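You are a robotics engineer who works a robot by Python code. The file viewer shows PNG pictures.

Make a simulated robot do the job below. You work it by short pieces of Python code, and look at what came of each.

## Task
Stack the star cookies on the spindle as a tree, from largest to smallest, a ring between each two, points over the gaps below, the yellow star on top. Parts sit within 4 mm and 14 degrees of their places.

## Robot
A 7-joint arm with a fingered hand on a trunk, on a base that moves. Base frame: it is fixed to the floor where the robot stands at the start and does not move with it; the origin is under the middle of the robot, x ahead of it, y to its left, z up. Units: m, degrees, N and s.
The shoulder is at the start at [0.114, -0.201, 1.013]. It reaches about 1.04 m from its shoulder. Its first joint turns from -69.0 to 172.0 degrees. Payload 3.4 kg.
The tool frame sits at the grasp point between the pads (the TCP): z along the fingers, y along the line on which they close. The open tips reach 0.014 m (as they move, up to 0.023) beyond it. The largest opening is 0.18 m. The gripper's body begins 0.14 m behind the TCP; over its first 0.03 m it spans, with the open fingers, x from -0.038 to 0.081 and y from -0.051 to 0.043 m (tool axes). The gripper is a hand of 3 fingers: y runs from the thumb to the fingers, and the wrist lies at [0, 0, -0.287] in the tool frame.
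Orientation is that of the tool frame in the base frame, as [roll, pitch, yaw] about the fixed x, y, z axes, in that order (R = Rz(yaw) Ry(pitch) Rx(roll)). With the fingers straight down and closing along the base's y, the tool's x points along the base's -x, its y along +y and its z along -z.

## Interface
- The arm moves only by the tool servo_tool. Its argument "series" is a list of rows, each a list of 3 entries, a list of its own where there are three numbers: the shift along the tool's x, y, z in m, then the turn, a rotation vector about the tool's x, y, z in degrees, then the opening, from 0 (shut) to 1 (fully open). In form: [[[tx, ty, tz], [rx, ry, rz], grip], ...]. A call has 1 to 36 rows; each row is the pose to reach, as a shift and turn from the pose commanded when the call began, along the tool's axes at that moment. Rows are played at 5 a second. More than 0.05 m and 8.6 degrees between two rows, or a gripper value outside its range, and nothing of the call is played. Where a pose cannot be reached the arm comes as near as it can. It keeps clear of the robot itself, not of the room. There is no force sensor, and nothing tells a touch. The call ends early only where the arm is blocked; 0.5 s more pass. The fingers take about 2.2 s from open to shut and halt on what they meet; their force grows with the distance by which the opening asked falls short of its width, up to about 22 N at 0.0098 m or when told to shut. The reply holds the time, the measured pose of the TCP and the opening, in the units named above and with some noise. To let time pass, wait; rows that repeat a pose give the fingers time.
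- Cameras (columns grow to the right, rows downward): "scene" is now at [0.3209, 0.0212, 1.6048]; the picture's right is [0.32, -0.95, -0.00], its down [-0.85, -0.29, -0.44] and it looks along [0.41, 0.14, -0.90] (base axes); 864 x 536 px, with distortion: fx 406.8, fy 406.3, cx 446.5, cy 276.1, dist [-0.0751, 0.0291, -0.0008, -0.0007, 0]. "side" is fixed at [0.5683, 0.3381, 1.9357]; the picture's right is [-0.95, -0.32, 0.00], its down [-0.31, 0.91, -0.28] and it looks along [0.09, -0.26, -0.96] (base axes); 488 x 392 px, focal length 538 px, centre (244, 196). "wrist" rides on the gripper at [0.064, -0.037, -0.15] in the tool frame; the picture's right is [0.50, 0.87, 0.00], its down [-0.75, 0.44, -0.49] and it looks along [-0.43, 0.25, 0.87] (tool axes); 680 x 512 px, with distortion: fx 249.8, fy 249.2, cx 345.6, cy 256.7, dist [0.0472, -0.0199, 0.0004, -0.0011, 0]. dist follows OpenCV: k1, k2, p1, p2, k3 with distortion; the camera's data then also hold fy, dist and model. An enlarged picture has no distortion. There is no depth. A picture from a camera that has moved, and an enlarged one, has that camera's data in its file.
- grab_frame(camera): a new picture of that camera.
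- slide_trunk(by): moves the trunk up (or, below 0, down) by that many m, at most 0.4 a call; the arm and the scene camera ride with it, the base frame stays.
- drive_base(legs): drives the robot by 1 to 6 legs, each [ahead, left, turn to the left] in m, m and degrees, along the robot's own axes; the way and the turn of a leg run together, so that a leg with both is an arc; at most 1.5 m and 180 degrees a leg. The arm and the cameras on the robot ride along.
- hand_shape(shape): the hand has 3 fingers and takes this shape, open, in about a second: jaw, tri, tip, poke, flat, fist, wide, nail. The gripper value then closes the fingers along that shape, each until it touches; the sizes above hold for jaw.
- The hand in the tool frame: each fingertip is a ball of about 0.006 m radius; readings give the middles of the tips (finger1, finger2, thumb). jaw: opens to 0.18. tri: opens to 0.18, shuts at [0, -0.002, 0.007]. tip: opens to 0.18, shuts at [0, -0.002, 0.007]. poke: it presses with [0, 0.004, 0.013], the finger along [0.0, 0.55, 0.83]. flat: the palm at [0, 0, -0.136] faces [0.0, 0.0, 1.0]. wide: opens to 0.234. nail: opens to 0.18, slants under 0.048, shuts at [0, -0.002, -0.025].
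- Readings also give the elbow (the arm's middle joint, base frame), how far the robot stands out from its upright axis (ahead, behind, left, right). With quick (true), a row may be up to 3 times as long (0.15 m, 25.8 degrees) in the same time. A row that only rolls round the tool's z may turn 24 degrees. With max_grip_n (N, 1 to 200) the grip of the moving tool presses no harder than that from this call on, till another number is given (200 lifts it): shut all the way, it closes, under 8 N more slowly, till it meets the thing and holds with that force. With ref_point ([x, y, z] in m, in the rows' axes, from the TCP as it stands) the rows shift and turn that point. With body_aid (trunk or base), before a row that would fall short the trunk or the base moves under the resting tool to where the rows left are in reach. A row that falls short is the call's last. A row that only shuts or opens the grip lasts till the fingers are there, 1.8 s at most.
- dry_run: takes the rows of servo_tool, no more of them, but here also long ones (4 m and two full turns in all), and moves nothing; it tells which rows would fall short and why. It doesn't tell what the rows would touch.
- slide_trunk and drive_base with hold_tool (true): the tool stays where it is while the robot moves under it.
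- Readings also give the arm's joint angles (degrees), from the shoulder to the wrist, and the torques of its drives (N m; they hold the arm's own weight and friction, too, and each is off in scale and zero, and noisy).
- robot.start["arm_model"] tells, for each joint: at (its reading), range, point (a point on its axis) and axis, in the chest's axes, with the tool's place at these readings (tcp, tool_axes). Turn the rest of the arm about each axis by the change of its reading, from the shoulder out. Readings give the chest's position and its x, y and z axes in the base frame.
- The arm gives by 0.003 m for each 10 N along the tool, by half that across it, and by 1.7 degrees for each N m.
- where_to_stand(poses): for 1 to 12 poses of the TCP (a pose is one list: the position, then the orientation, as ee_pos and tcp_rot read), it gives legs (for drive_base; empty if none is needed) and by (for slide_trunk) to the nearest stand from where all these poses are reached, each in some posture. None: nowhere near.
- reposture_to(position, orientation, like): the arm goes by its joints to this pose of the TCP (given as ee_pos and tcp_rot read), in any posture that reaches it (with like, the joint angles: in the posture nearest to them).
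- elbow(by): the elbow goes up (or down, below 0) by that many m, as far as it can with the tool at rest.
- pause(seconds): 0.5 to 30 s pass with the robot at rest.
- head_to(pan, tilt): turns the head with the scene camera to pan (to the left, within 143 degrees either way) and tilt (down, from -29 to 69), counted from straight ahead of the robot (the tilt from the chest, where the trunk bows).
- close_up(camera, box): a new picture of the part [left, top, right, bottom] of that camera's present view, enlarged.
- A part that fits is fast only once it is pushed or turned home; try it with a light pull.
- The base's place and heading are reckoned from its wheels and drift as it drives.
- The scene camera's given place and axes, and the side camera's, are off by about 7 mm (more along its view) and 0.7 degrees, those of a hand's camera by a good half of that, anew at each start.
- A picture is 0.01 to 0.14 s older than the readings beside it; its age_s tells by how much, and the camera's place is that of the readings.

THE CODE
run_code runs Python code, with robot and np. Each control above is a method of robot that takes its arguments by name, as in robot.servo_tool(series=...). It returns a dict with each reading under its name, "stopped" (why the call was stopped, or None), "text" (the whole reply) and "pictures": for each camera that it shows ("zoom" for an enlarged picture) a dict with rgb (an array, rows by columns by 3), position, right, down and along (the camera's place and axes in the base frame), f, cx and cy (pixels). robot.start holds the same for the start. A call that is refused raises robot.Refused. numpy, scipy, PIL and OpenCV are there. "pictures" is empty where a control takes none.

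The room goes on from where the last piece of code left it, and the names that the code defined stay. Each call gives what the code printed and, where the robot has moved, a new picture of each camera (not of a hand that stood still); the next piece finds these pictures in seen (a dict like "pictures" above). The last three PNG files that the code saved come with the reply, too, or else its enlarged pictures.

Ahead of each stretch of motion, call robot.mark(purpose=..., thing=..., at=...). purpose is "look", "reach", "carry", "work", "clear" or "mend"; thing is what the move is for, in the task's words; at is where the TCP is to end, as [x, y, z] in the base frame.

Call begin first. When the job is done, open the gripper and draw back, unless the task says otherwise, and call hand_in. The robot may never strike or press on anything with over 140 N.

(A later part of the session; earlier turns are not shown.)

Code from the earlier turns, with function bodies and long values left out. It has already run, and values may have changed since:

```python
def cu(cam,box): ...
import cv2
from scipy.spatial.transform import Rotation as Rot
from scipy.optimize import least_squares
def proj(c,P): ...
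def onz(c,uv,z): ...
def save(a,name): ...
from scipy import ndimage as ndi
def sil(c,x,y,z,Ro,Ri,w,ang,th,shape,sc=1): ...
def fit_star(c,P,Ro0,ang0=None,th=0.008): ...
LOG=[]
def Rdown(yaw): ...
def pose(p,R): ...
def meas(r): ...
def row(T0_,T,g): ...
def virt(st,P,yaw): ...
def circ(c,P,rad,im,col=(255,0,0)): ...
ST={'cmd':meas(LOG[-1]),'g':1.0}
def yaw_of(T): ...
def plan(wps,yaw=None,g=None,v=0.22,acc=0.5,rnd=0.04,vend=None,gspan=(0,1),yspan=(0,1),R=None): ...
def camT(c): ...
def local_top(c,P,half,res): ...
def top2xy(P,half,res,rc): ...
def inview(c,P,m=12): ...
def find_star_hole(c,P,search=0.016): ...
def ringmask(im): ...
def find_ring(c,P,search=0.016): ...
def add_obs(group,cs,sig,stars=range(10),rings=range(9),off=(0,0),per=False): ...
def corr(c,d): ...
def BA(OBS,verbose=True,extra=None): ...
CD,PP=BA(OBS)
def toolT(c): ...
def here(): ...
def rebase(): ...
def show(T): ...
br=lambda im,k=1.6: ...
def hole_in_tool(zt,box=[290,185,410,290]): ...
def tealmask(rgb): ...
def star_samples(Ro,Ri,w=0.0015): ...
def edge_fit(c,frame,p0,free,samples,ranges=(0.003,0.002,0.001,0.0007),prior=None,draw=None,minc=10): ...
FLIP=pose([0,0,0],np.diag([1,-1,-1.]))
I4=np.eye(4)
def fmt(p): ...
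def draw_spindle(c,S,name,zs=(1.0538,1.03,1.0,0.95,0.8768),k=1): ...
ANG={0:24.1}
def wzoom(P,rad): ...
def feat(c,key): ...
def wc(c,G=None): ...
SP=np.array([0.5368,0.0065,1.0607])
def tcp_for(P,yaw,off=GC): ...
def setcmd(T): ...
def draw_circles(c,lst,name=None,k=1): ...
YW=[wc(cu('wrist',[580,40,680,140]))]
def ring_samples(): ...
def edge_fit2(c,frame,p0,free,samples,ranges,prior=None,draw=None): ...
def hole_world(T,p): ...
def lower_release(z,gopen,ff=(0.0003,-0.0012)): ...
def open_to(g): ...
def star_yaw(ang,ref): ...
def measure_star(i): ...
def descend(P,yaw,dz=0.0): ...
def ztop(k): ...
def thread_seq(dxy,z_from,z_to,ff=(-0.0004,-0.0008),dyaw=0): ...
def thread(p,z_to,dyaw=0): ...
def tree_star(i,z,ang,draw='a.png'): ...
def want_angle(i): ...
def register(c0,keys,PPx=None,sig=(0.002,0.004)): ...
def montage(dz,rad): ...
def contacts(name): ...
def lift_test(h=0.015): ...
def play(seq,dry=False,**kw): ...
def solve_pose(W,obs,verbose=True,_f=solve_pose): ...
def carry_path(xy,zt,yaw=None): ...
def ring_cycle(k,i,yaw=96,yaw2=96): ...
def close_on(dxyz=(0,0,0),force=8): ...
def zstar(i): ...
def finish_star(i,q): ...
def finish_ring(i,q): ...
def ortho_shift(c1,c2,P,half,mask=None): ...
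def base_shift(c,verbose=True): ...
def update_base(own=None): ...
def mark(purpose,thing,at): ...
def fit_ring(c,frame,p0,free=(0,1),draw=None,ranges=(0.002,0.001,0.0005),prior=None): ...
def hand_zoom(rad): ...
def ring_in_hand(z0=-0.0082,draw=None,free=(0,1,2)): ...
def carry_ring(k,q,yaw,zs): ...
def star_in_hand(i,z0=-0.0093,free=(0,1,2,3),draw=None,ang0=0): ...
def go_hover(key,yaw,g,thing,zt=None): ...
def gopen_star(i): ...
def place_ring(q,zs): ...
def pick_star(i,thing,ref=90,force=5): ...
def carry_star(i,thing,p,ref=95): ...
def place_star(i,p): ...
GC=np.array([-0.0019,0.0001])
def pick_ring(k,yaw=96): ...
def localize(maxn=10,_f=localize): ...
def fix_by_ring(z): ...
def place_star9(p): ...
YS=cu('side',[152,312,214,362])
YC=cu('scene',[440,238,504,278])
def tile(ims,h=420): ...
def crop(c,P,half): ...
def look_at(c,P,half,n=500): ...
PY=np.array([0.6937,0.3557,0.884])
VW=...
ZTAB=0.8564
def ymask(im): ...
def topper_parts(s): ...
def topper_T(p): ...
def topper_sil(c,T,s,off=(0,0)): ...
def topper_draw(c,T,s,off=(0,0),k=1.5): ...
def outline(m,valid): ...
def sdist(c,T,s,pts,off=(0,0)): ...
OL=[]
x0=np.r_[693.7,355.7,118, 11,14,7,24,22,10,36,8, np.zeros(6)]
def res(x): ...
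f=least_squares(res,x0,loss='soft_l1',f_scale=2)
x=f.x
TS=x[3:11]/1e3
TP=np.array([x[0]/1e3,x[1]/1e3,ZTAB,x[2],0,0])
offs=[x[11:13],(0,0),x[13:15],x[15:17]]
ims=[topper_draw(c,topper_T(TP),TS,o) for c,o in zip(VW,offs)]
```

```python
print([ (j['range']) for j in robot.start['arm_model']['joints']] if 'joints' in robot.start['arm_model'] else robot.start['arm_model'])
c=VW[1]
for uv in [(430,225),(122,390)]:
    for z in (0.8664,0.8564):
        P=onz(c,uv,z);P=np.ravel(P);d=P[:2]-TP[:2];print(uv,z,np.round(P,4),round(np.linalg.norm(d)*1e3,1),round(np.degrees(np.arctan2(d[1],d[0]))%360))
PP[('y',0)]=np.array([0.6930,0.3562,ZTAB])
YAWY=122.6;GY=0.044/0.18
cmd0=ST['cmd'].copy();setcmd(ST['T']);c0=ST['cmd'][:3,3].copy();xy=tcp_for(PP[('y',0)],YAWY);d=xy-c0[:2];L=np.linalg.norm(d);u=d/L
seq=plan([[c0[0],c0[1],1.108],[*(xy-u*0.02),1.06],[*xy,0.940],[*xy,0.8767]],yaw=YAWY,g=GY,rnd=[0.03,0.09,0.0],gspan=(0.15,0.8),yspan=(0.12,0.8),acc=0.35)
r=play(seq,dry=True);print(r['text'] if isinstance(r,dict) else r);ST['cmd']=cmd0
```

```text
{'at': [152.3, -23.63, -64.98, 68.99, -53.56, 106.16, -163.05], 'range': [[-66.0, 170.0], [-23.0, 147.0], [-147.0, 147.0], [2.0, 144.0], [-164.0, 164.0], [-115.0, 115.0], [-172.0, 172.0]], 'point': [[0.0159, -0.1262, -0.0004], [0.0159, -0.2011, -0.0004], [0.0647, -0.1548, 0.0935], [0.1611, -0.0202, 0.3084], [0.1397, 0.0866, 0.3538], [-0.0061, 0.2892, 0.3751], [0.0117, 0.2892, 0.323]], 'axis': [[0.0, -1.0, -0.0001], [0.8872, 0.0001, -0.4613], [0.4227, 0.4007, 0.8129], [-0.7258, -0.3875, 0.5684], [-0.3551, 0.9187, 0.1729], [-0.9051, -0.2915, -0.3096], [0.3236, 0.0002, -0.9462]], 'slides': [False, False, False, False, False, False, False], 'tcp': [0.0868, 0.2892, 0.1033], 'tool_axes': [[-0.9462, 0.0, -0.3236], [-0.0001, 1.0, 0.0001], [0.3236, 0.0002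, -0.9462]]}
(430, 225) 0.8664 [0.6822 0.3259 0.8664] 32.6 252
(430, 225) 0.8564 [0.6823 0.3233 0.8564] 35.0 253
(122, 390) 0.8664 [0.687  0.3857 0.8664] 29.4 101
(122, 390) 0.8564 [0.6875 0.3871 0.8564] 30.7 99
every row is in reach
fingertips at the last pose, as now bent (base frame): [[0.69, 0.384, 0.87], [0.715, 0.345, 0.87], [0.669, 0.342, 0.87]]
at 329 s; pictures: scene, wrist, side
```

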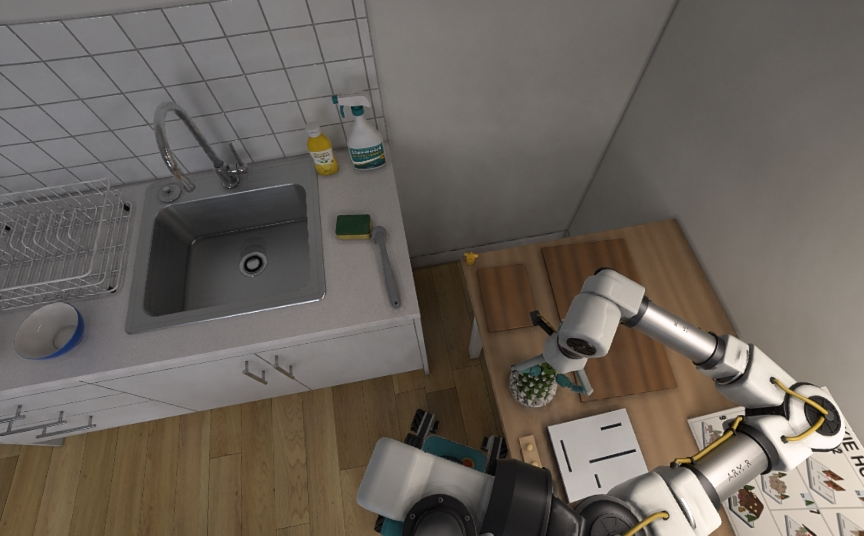

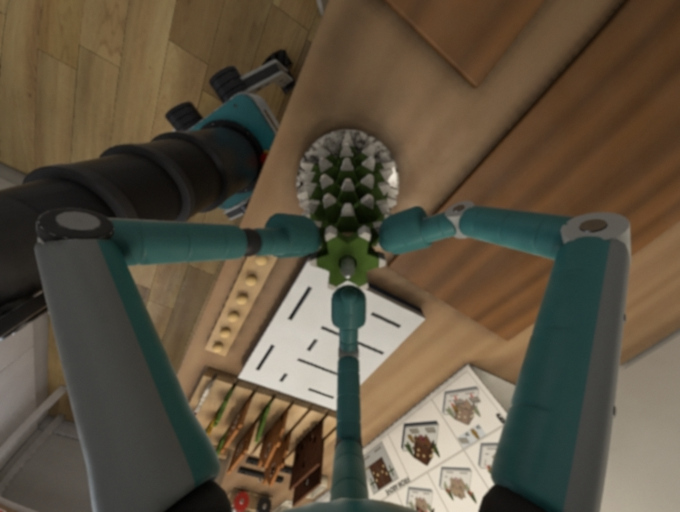

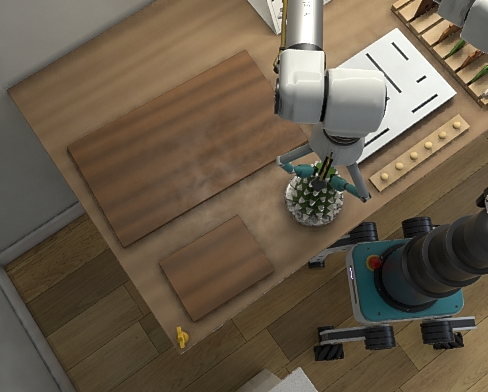

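```python
setcmd(ST['T']);c0=ST['cmd'][:3,3].copy();xy=tcp_for(PP[('y',0)],YAWY);d=xy-c0[:2];L=np.linalg.norm(d);u=d/L
mark('reach','yellow star',[xy[0],xy[1],0.8767])
seq=plan([[c0[0],c0[1],1.112],[*(xy-u*0.01),1.06],[*xy,0.945]],yaw=YAWY,g=GY,rnd=[0.028,0.09],gspan=(0.15,0.8),yspan=(0.12,0.85),acc=0.35)
r=play(seq);T=localize();print(r['fingertips'])
def fit_topper(c,frame,p0,free,prior=None,draw=None,s=None):
    s=TS if s is None else s
    m=ndi.binary_opening(ymask(c['rgb']),iterations=1);lab,n=ndi.label(m)
    sil=topper_sil(c,frame@topper_T(p0),s)>0;keep=[k for k in range(1,n+1) if (sil&(lab==k)).sum()>300];m=ndi.binary_fill_holes(np.isin(lab,keep))
    valid=~ndi.binary_dilation(tealmask(c['rgb']),iterations=5);valid[:3]=valid[-3:]=False;valid[:,:3]=valid[:,-3:]=False
    o=outline(m,valid);p=np.array(p0,float);sc=np.array([1e-3]*3+[1,1,1]);free=list(free)
    def res(x):
        q_=p.copy();q_[free]=x*sc[free];r_=sdist(c,frame@topper_T(q_),s,o);return r_ if prior is None else np.r_[r_,prior(q_)]
    for fs in (6,2):
        f=least_squares(res,p[free]/sc[free],loss='cauchy',f_scale=fs);p[free]=f.x*sc[free]
    if draw:
        im=topper_draw(c,frame@topper_T(p),s)
        for a in o: im[int(a[1]),int(a[0])]=(0,0,255)
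        save(im,draw)
    print('topper',np.round(p/sc,2),'inliers',int((np.abs(f.fun[:len(o)])<3).sum()),len(o),'rms',round(float(np.std(f.fun[:len(o)])),2));return p
HV=wc(wzoom(np.r_[PP[('y',0)][:2],0.884],0.036))
p1=fit_topper(HV,I4,[0.693,0.3562,ZTAB,122.6,0,0],(0,1,3),draw='a.png')
p2=fit_topper(HV,I4,p1,(0,1,2,3))
```

```text
t=332.7 n=16 pos=[0.6913, 0.3568, 0.9121] gap=0.0434 q=[80, 0, -86, 52, -101, 87, -136] tq=[27.9, -1.66, 8.2, 0.77, -0.09] elbow_z=1.2293 chest_z=1.2981  
   loc n=0 [0.6913 0.3583 0.944 ] yaw 122.5 tilt [ 0.18 -0.14]
[[0.0241, 0.0141, -0.0247], [-0.0238, 0.0142, -0.0243], [0.0003, -0.0279, -0.0253]]
topper [693.44 355.5  856.4  122.79   0.     0.  ] inliers 237 237 rms 0.87
topper [693.91 355.26 855.19 122.7    0.     0.  ] inliers 236 237 rms 0.88
at 333 s; pictures: scene, wrist, side, a.png
```

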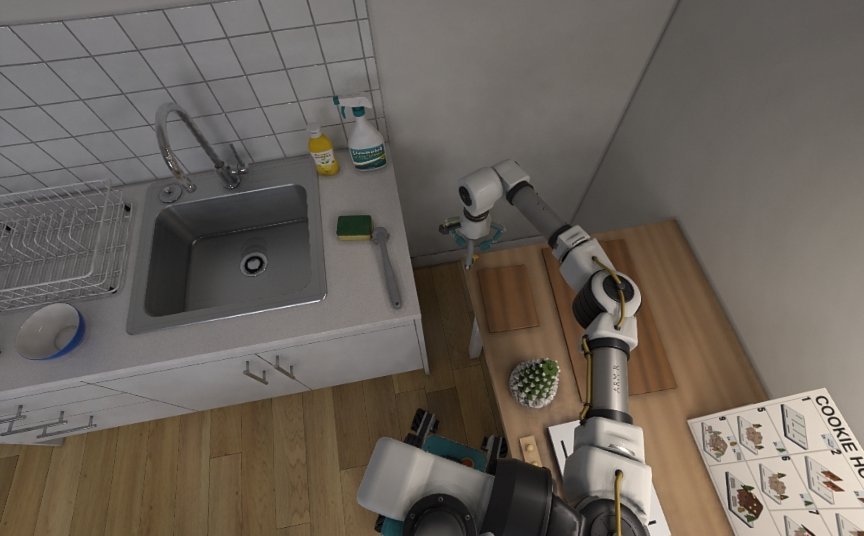

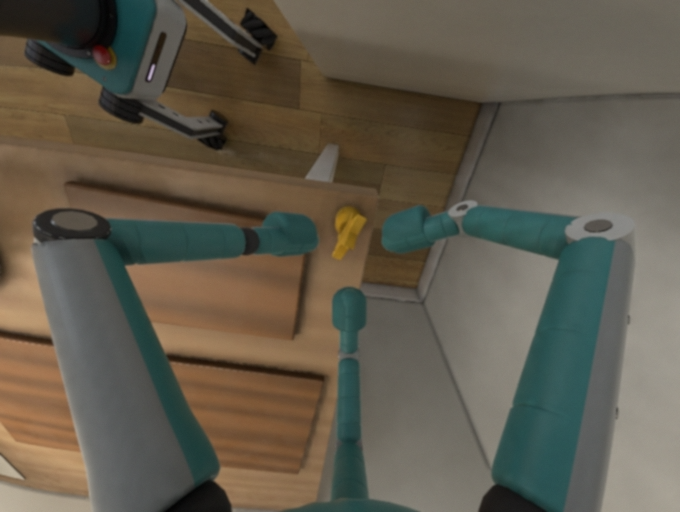

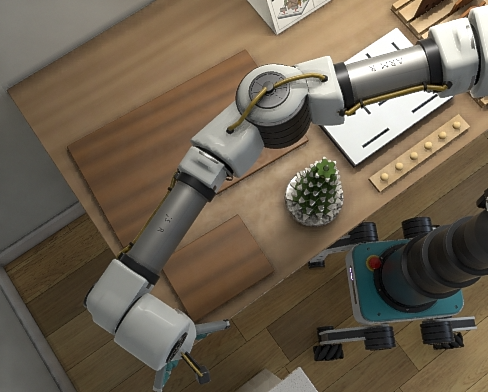

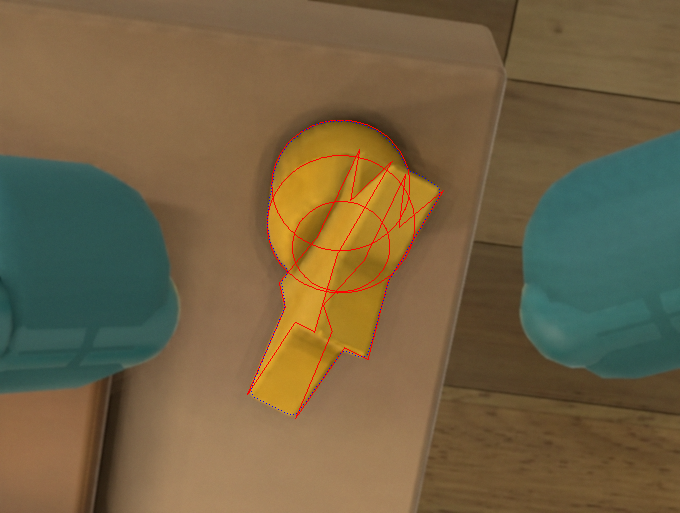

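```python
PYc=np.array([0.6936,0.3554,ZTAB]);setcmd(ST['T']);xy=tcp_for(PYc,122.7);ZG=ZTAB+0.0173+0.0035;print(xy,ST['T'][:3,3],LOG[-1]['elbow'])
r=play(plan([[*xy,0.925],[*xy,ZG]],yaw=122.7,v=0.08,acc=0.12,rnd=0.012,yspan=(0,0.3)));T=localize();print(r['fingertips'],r['elbow'])
HV=wc(wzoom(np.r_[PYc[:2],0.886],0.04))
p1=fit_topper(HV,I4,[*PYc,122.7,0,0],(0,1,3),draw='a.png')
p2=fit_topper(HV,I4,p1,(0,1,2,3))
F=T@FLIP
for p_ in (p1,p2): print('in hand',np.round((np.linalg.inv(F)@np.r_[p_[:3],1])[:3]*1e3,1))
```

```text
[0.6924 0.3567] [0.6913 0.3583 0.944 ] [0.6356, 0.0044, 1.2293]
t=334.6 n=8 pos=[0.6923, 0.357, 0.8462] gap=0.0434 q=[75, -1, -88, 48, -103, 81, -139] tq=[27.74, -3.15, 7.56, 0.79, -0.06] elbow_z=1.1971 chest_z=1.2981  
   loc n=0 [0.6924 0.357  0.8786] yaw 122.5 tilt [ 0.05 -0.18]
[[0.0241, 0.0141, -0.0247], [-0.0238, 0.0142, -0.0243], [0.0003, -0.0279, -0.0253]] [0.625, 0.0139, 1.1971]
topper [694.16 355.84 856.4  123.15   0.     0.  ] inliers 177 177 rms 0.88
topper [694.05 355.89 856.61 123.21   0.     0.  ] inliers 177 177 rms 0.88
in hand [ -1.8  -0.9 -22.2]
in hand [ -1.7  -0.8 -22. ]
at 335 s; pictures: scene, wrist, side, a.png
```

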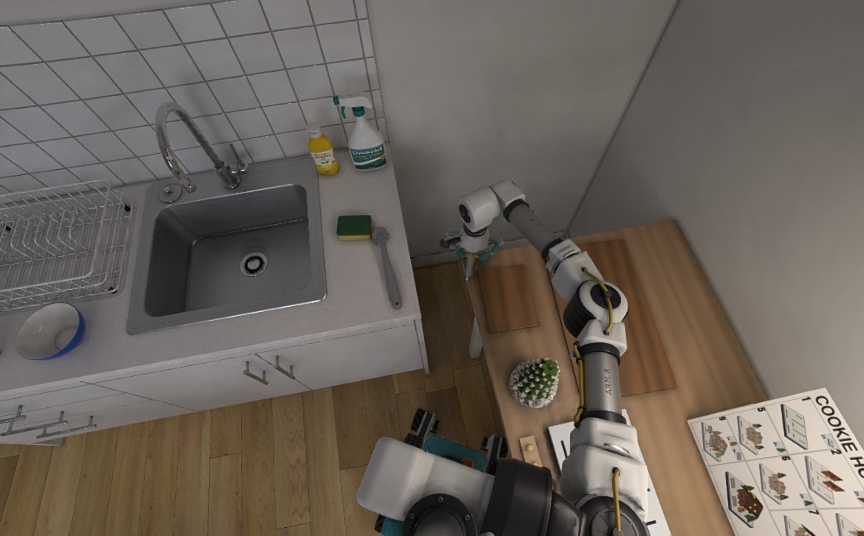

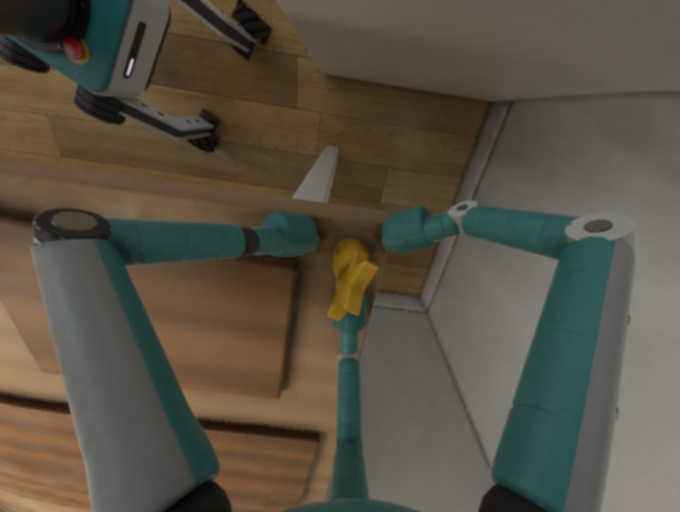

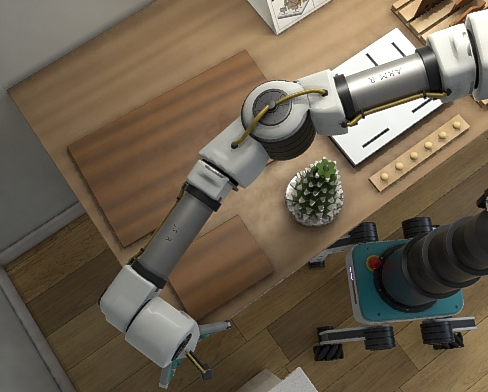

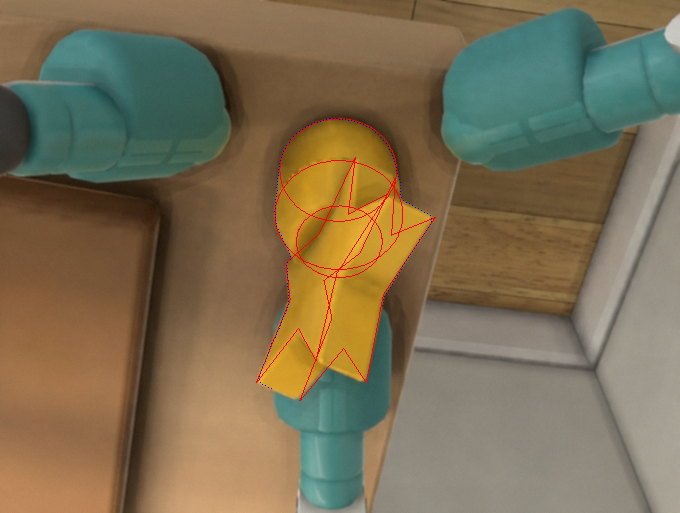

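```python
dxy=(T[:3,:3]@FLIP[:3,:3]@np.r_[np.array([-0.00175,-0.00085])-GC,0])[:2]
r=close_on(np.r_[dxy*0.7,-0.0024],5);print(r['fingertips'])
def topper_in_hand(p0,free=(0,1,2,3,4,5),draw='a.png'):
    T=localize();F=T@FLIP;c=wc(wzoom((F@np.array([*GC,0.008,1]))[:3],0.04))
    return fit_topper(c,F,p0,free,draw=draw),c
qy,c_=topper_in_hand([*GC,-0.020,0.5,0,0],(0,1,2,3))
qy2=fit_topper(c_,ST['T']@FLIP,qy,(0,1,2,3,4,5),draw='b.png')
```

```text
t=336.2 n=3 pos=[0.6934, 0.3565, 0.8444] gap=0.0176 q=[75, -1, -88, 48, -103, 81, -139] tq=[27.97, -3.23, 7.82, 0.88, 0.01] elbow_z=1.1978 chest_z=1.2981  
[[0.0138, 0.0074, -0.025], [-0.014, 0.0077, -0.0254], [0.0, -0.0133, -0.0257]]
   loc n=0 [0.6935 0.3569 0.876 ] yaw 122.4 tilt [ 0.19 -0.02]
topper [ -1.73  -2.49 -18.54  -0.42   0.     0.  ] inliers 140 162 rms 5.12
topper [ -2.06  -2.21 -19.21  -0.52   0.85  -0.21] inliers 140 162 rms 5.39
at 336 s; pictures: scene, wrist, side, a.png, b.png
```

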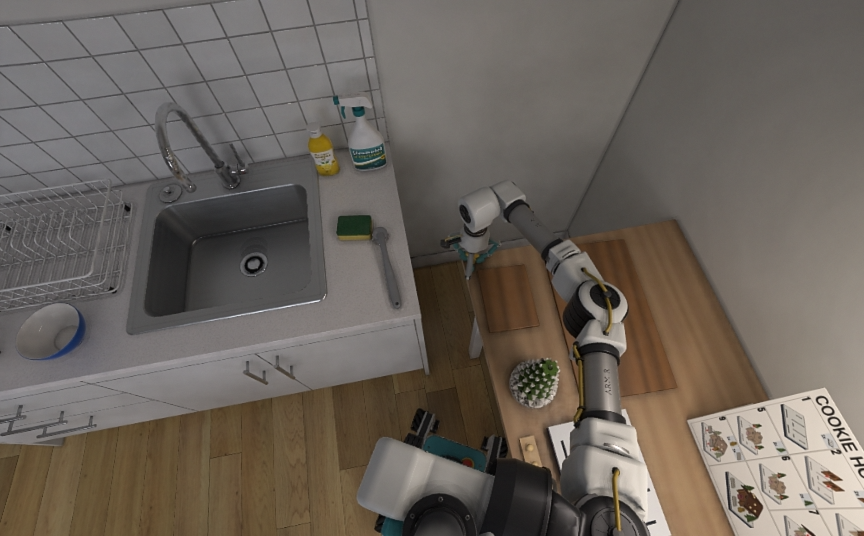

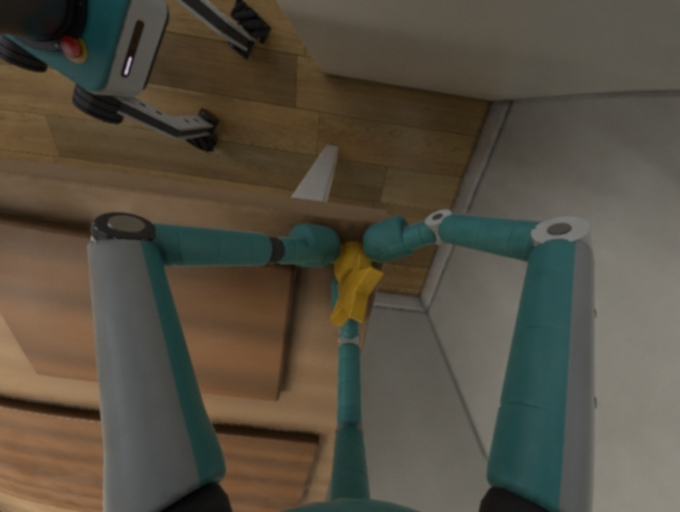

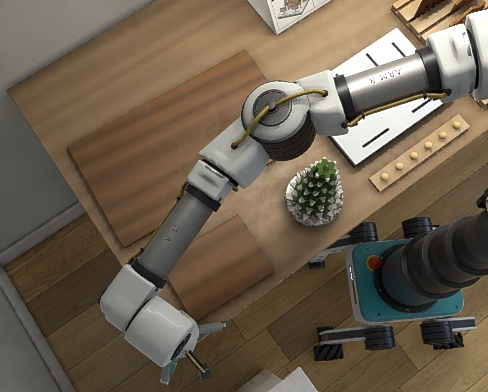

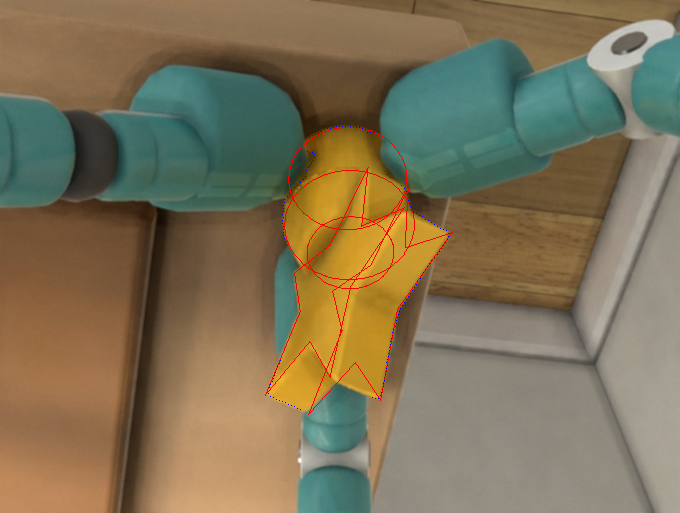

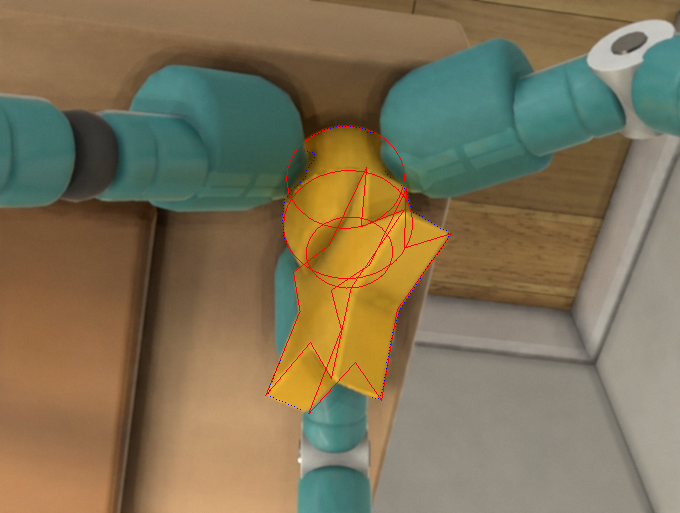

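```python
mark('carry','yellow star',[SP[0],SP[1],zstar(9)+0.019])
r=lift_test();print(r['fingertips'])
qy,c_=topper_in_hand(qy2,(0,1,2,3,4,5),draw='a.png')
def circum(t):
    t=np.array(t)[:,:2];A=2*(t[1:]-t[0]);b=(t[1:]**2).sum(1)-(t[0]**2).sum();c=np.linalg.solve(A,b);return np.round(c*1e3,1),round(np.linalg.norm(t[0]-c)*1e3,1)
for l in LOG[-22:]:
    if l['finger_gap']<0.03: print(l['clock'],l['finger_gap'],circum(l['fingertips']))
```

```text
t=337.8 n=6 pos=[0.6933, 0.3567, 0.8583] gap=0.0179 q=[76, 0, -88, 49, -103, 82, -138] tq=[28.85, -2.28, 8.08, 0.97, 0.11] elbow_z=1.2036 chest_z=1.2981  
[[0.0138, 0.0074, -0.025], [-0.0141, 0.0079, -0.0268], [0.0003, -0.0125, -0.0263]]
   loc n=0 [0.6924 0.3574 0.89  ] yaw 122.6 tilt [ 0.16 -0.05]
topper [ -1.67  -2.13 -18.7   -0.61   0.82  -0.2 ] inliers 142 171 rms 5.82
305.6 0.0223 (array([-0.1, -0.2]), np.float64(15.5))
307.3 0.0218 (array([-0.3, -1.1]), np.float64(16.2))
311.3 0.0218 (array([1. , 0.1]), np.float64(16.2))
313.2 0.0217 (array([1., 0.]), np.float64(16.2))
320.7 0.0292 (array([-0.1, -1.2]), np.float64(19.7))
322.4 0.0281 (array([-0.7, -1.3]), np.float64(19.7))
326.1 0.0274 (array([-0. , -1.3]), np.float64(19.6))
327.8 0.0282 (array([ 0.2, -1.4]), np.float64(19.5))
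336.2 0.0176 (array([-0.2,  1.8]), np.float64(15.1))
337.8 0.0179 (array([-0.2,  2.4]), np.float64(14.9))
at 338 s; pictures: scene, wrist, side, a.png
```

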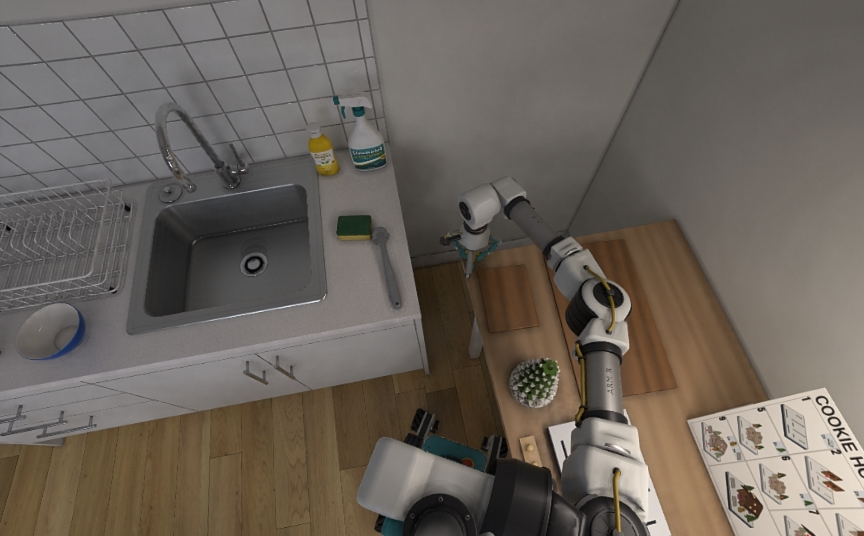

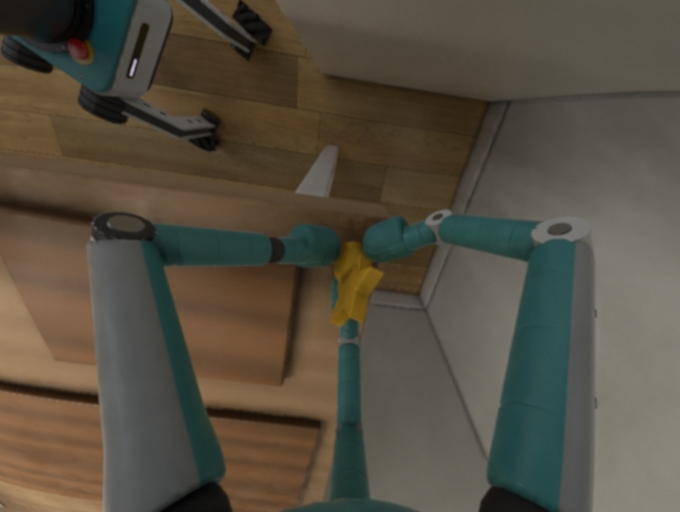

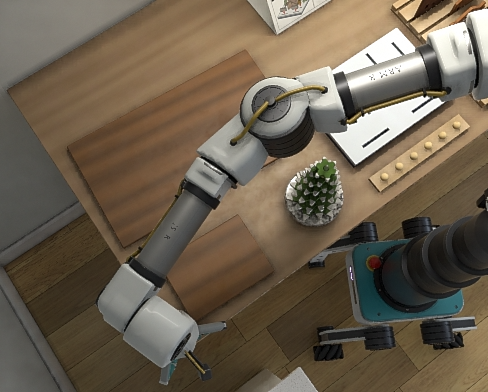

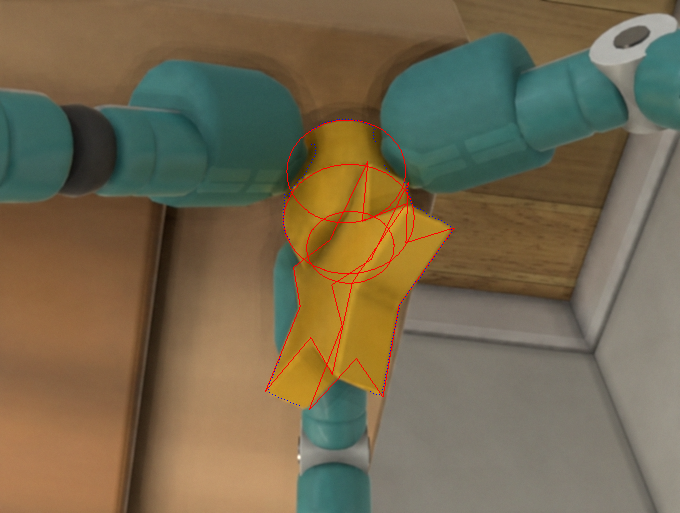

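```python
setcmd(ST['T']);YP=57.0
r=play(carry_path(tcp_for(SP,YP,qy[:2]),1.093,yaw=YP));print(r['fingertips'],circum(r['fingertips']));assert r['finger_gap']>0.013
qy,c_=topper_in_hand(qy,(0,1,2,3,4,5),draw='a.png')
T=ST['T'];print('to spindle',np.round((SP-hole_world(T,qy))*1e3,1))
q9=tree_star(9,zstar(9),ANG[9],draw='b.png')
draw_spindle(wc(wzoom(np.r_[SP[:2],1.055],0.03)),SP,'c.png',zs=(1.0538,1.044))
```

```text
t=342.1 n=19 pos=[0.5369, 0.0048, 1.0602] gap=0.0174 q=[87, 50, -77, 132, -85, 100, -41] tq=[17.3, -0.28, 8.43, 0.94, 0.09] elbow_z=1.2899 chest_z=1.3007  
[[0.0138, 0.0074, -0.025], [-0.0141, 0.0079, -0.0268], [0.0, -0.0132, -0.0245]] (array([-0.3,  1.9]), np.float64(15.1))
   loc n=0 [0.537  0.0061 1.0931] yaw 57.0 tilt [-0.07 -0.21]
topper [ -2.11  -3.15 -23.19   0.28   2.18   0.23] inliers 127 164 rms 8.25
to spindle [-1.9  1.9 -9.2]
on tree: star 9 [ 536.15    7.62 1048.56  297.01] expected z 1044.1 45 75
at 342 s; pictures: scene, wrist, side, a.png, b.png, c.png
```

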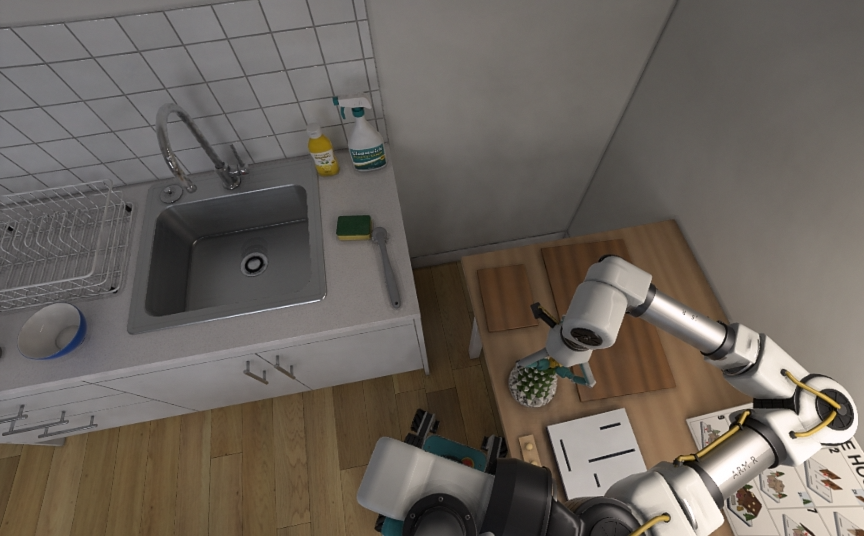

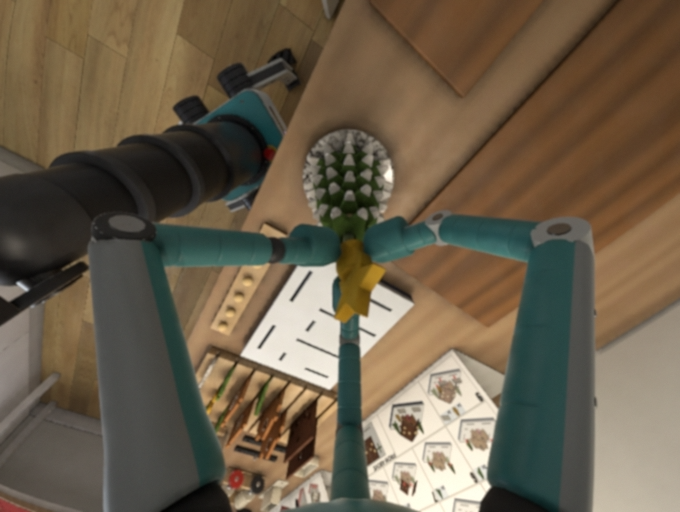

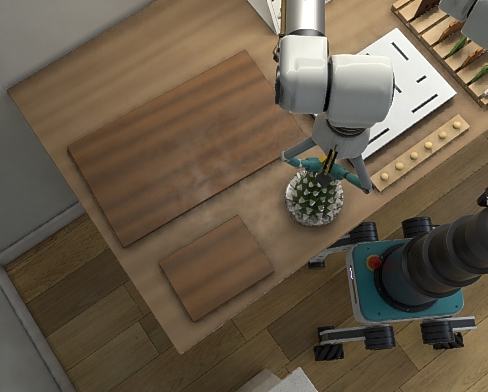

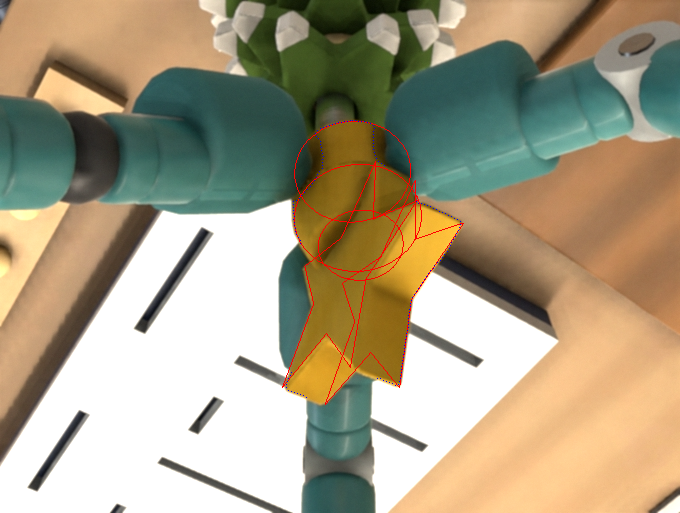

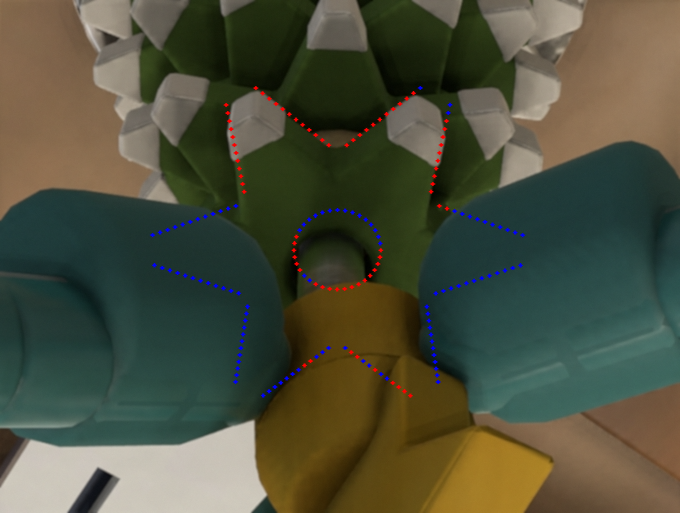

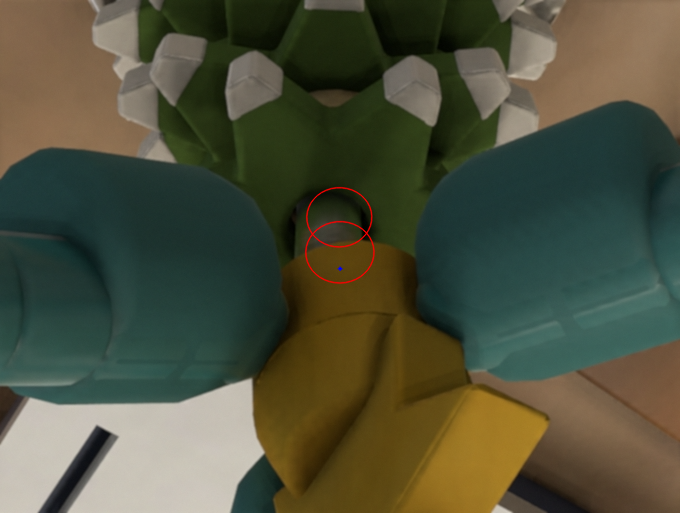

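```python
ST['W']=robot.grab_frame(camera='wrist')['pictures']['wrist'];T=ST['T'];F=T@FLIP
cA=wc(wzoom((F@np.array([*GC,0.004,1]))[:3],0.028));cB=wc(wzoom(np.r_[SP[:2],1.050],0.02))
print(cA['f'],cB['f'],np.round(toolT(ST['W'])[:3,3],4),np.round((ST['G']@toolT(ST['W']))[:3,3],4),np.round(T[:3,3],4))
def big(im,k=2,g=0.7): 
    return cv2.resize((255*(im/255.0)**g).astype(np.uint8),None,fx=k,fy=k,interpolation=cv2.INTER_CUBIC)
save(big(cA['rgb']),'a.png');save(big(cB['rgb']),'b.png')
```

```text
1244.5 1489.3 [0.5369 0.0064 1.0937] [0.537  0.0061 1.0931] [0.537  0.0061 1.0931]
at 342 s; pictures: a.png, b.png
```

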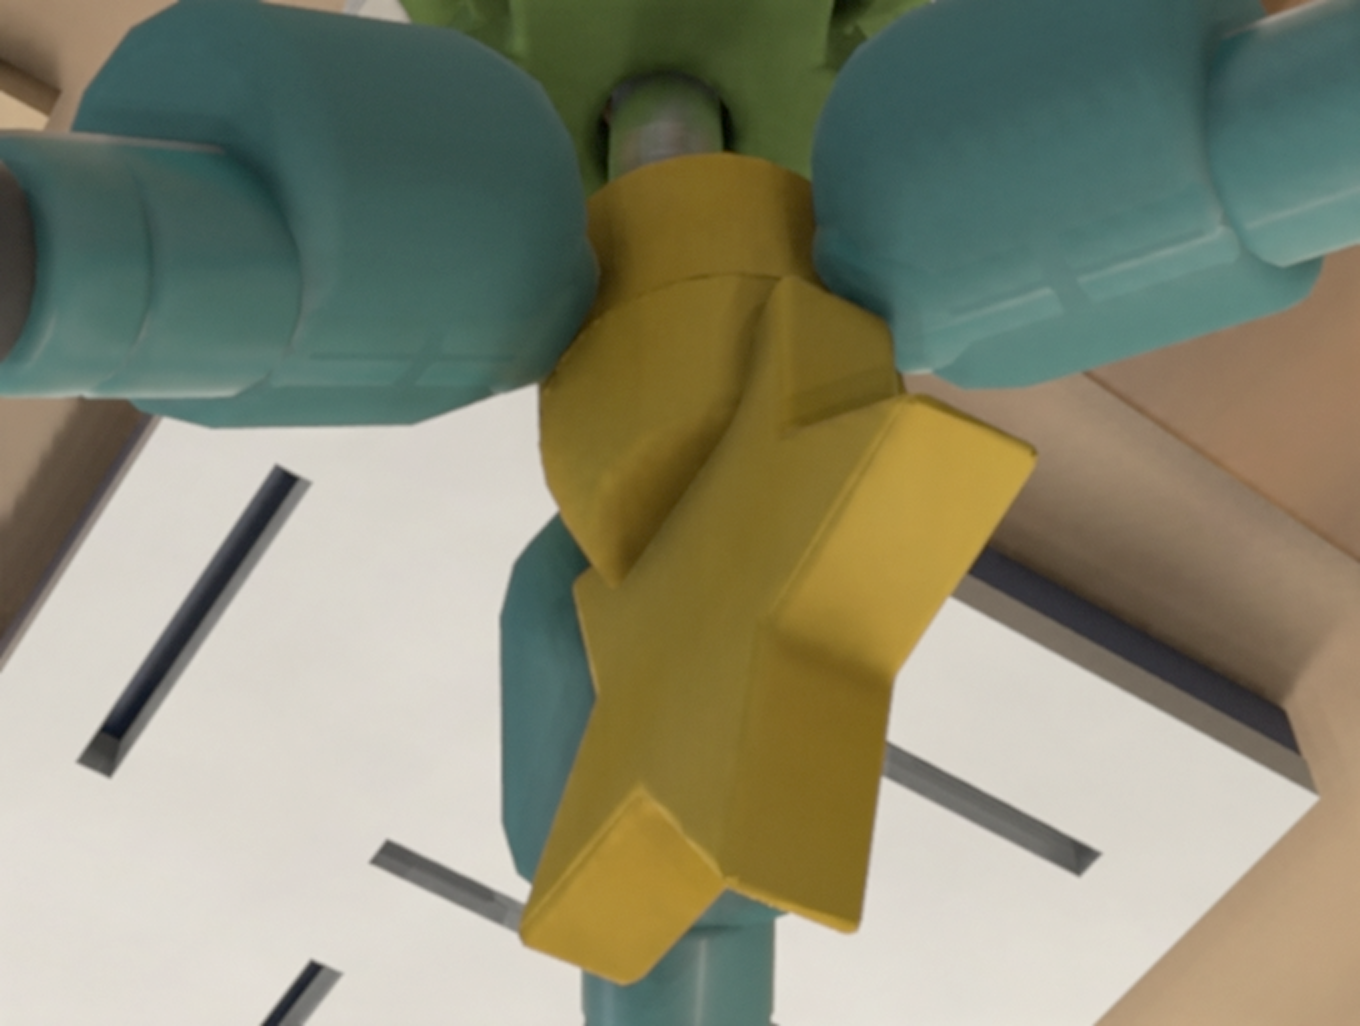

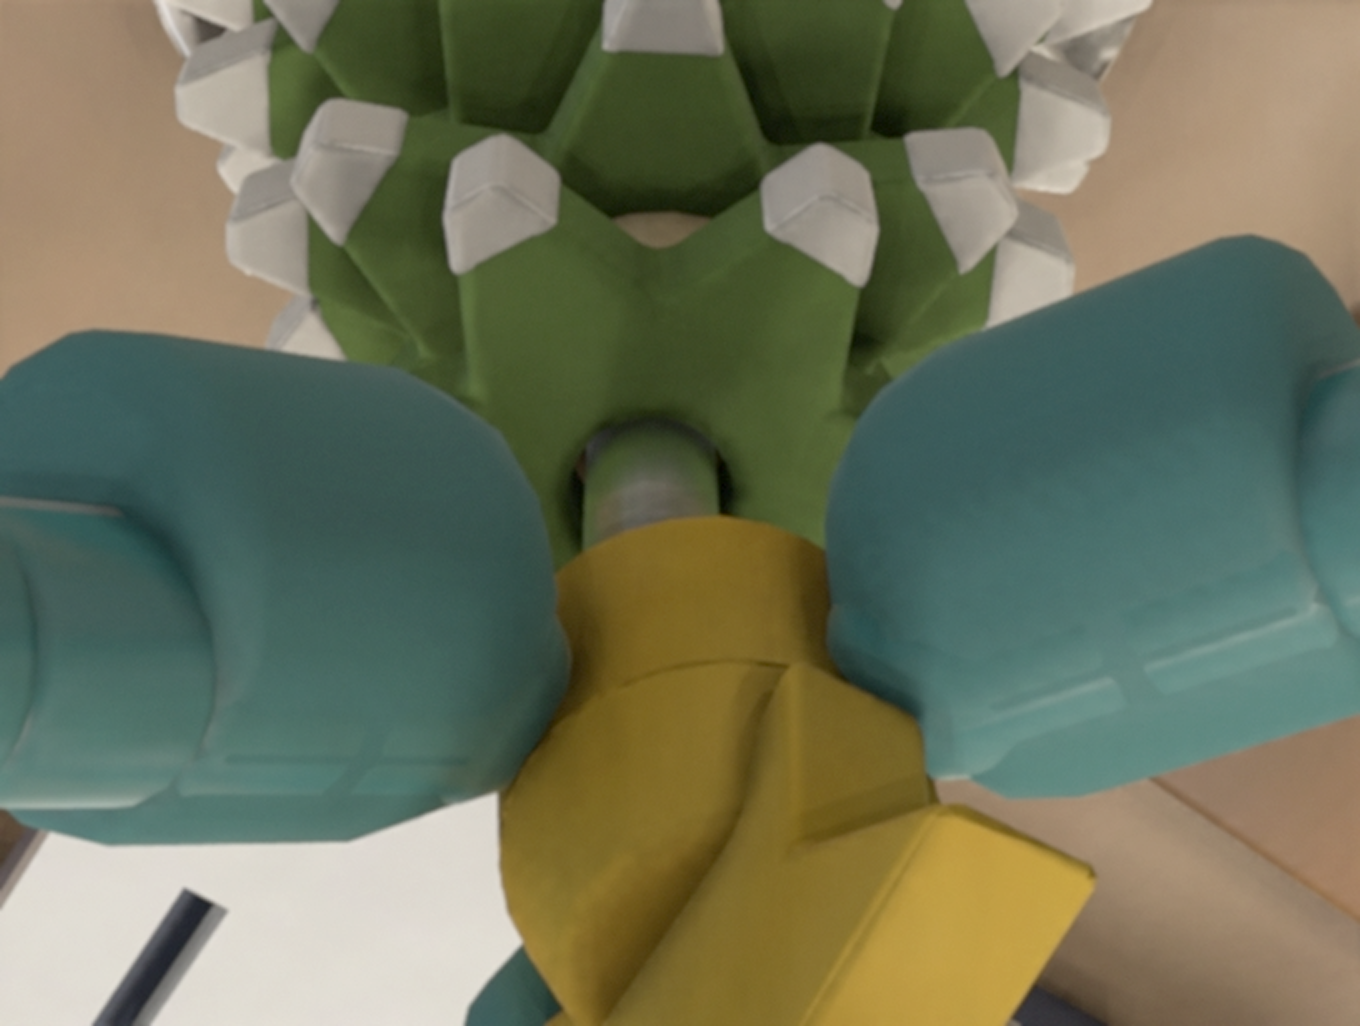

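```python
h=lambda L:(np.array(L,float)+0.5)/2-0.5
# topper outline from a threshold that suits this exposure, without the stretches that the fingers hide
im=cA['rgb'].astype(float);yy=(im[...,0]-im[...,2])/(im[...,0]+1);m=(yy>0.62)&(im[...,0]>im[...,1]*1.05)
m=ndi.binary_fill_holes(ndi.binary_opening(m,iterations=1));lab,n=ndi.label(m);m=lab==lab[300,350]
valid=np.ones_like(m);valid[92:195,:310]=False;valid[88:200,400:]=False
o=outline(m,valid);sc=np.array([1e-3]*3+[1,1,1])
rim=h([(600,318),(650,288),(720,273),(770,278)])
def ringd(c,Tm,rad,z,pts):
    th=np.linspace(0,2*np.pi,720);uv=proj(c,np.c_[rad*np.cos(th),rad*np.sin(th),np.full(720,z)]@Tm[:3,:3].T+Tm[:3,3]);return np.linalg.norm(uv[None]-pts[:,None],axis=2).min(1)
for zfix in (None,-20,-21.5,-23):
    def res(x):
        return np.r_[sdist(cA,F@topper_T(x*sc),TS,o),0 if zfix is None else (x[2]-zfix)*100]
    f=least_squares(res,qy/sc,loss='soft_l1',f_scale=1.5);x=f.x
    print(zfix,np.round(x,2),round(float(np.std(f.fun)),2),'world',np.round(hole_world(T,x*sc)*1e3,1),'rim',np.round(ringd(cA,F@topper_T(x*sc),TS[0],TS[1],rim),1))
    if zfix is None: qf=x*sc
im=topper_draw(cA,F@topper_T(qf),TS,k=1.3)
for a in o: im[int(a[1]),int(a[0])]=(0,0,255)
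save(big(im,2,1),'a.png')
# spindle from the hole of the top star and the rod's sides
hole=h([(571,490),(576,462),(590,436),(620,421),(655,416),(690,425),(718,446),(731,475),(734,495)])
f=least_squares(lambda x:ringd(cB,pose([x[0]/1e3,x[1]/1e3,0],np.eye(3)),x[2]/1e3,zstar(9),hole),[535.2,3.5,4.75]);print('hole',np.round(f.x,2),np.round(f.fun,1))
tips=h([(494,184),(826,196)]);P=np.array([np.ravel(onz(cB,t,zstar(9))) for t in tips]);mid=P.mean(0)[:2];d=P[1,:2]-P[0,:2];L=np.linalg.norm(d);nn=np.array([d[1],-d[0]])/L
print('tips',np.round(P*1e3,1),L,'centre',np.round((mid+nn*L*0.866*np.sign(nn@(SP[:2]-mid)))*1e3,1),np.round((mid+nn*0.0225*0.866*np.sign(nn@(SP[:2]-mid)))*1e3,1))
for t in h([(584,500),(719,500),(651,500)]): print(np.round(np.ravel(onz(cB,t,1.046))*1e3,1))
```

```text
None [ -1.95  -2.76 -22.65   0.35   2.59   0.35] 1.17 world [ 538.2    2.9 1070.4] rim [4.2 4.7 4.  2.4]
-20 [ -1.16  -2.6  -21.19   0.52   1.87   0.54] 7.23 world [ 538.5    3.6 1071.9] rim [3.6 3.7 2.7 0.9]
-21.5 [ -1.33  -2.64 -21.53   0.47   2.04   0.47] 1.4 world [ 538.5    3.5 1071.5] rim [3.7 3.9 3.  1.3]
-23 [ -2.14  -2.8  -23.     0.31   2.76   0.3 ] 1.19 world [ 538.2    2.7 1070.1] rim [4.4 5.  4.4 2.8]
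hole [535.23   3.07   5.03] [0.8 0.3 1.6 0.1 0.3 0.4 0.1 0.4 0.5]
tips [[ 527.1   23.2 1044.1]
 [ 546.3   21.4 1044.1]] 0.01933187173607042 centre [535.2   5.6] [534.9   2.9]
[ 531.2    3.6 1046. ]
[ 539.3    3.1 1046. ]
[ 535.2    3.4 1046. ]
at 342 s; pictures: a.png
```

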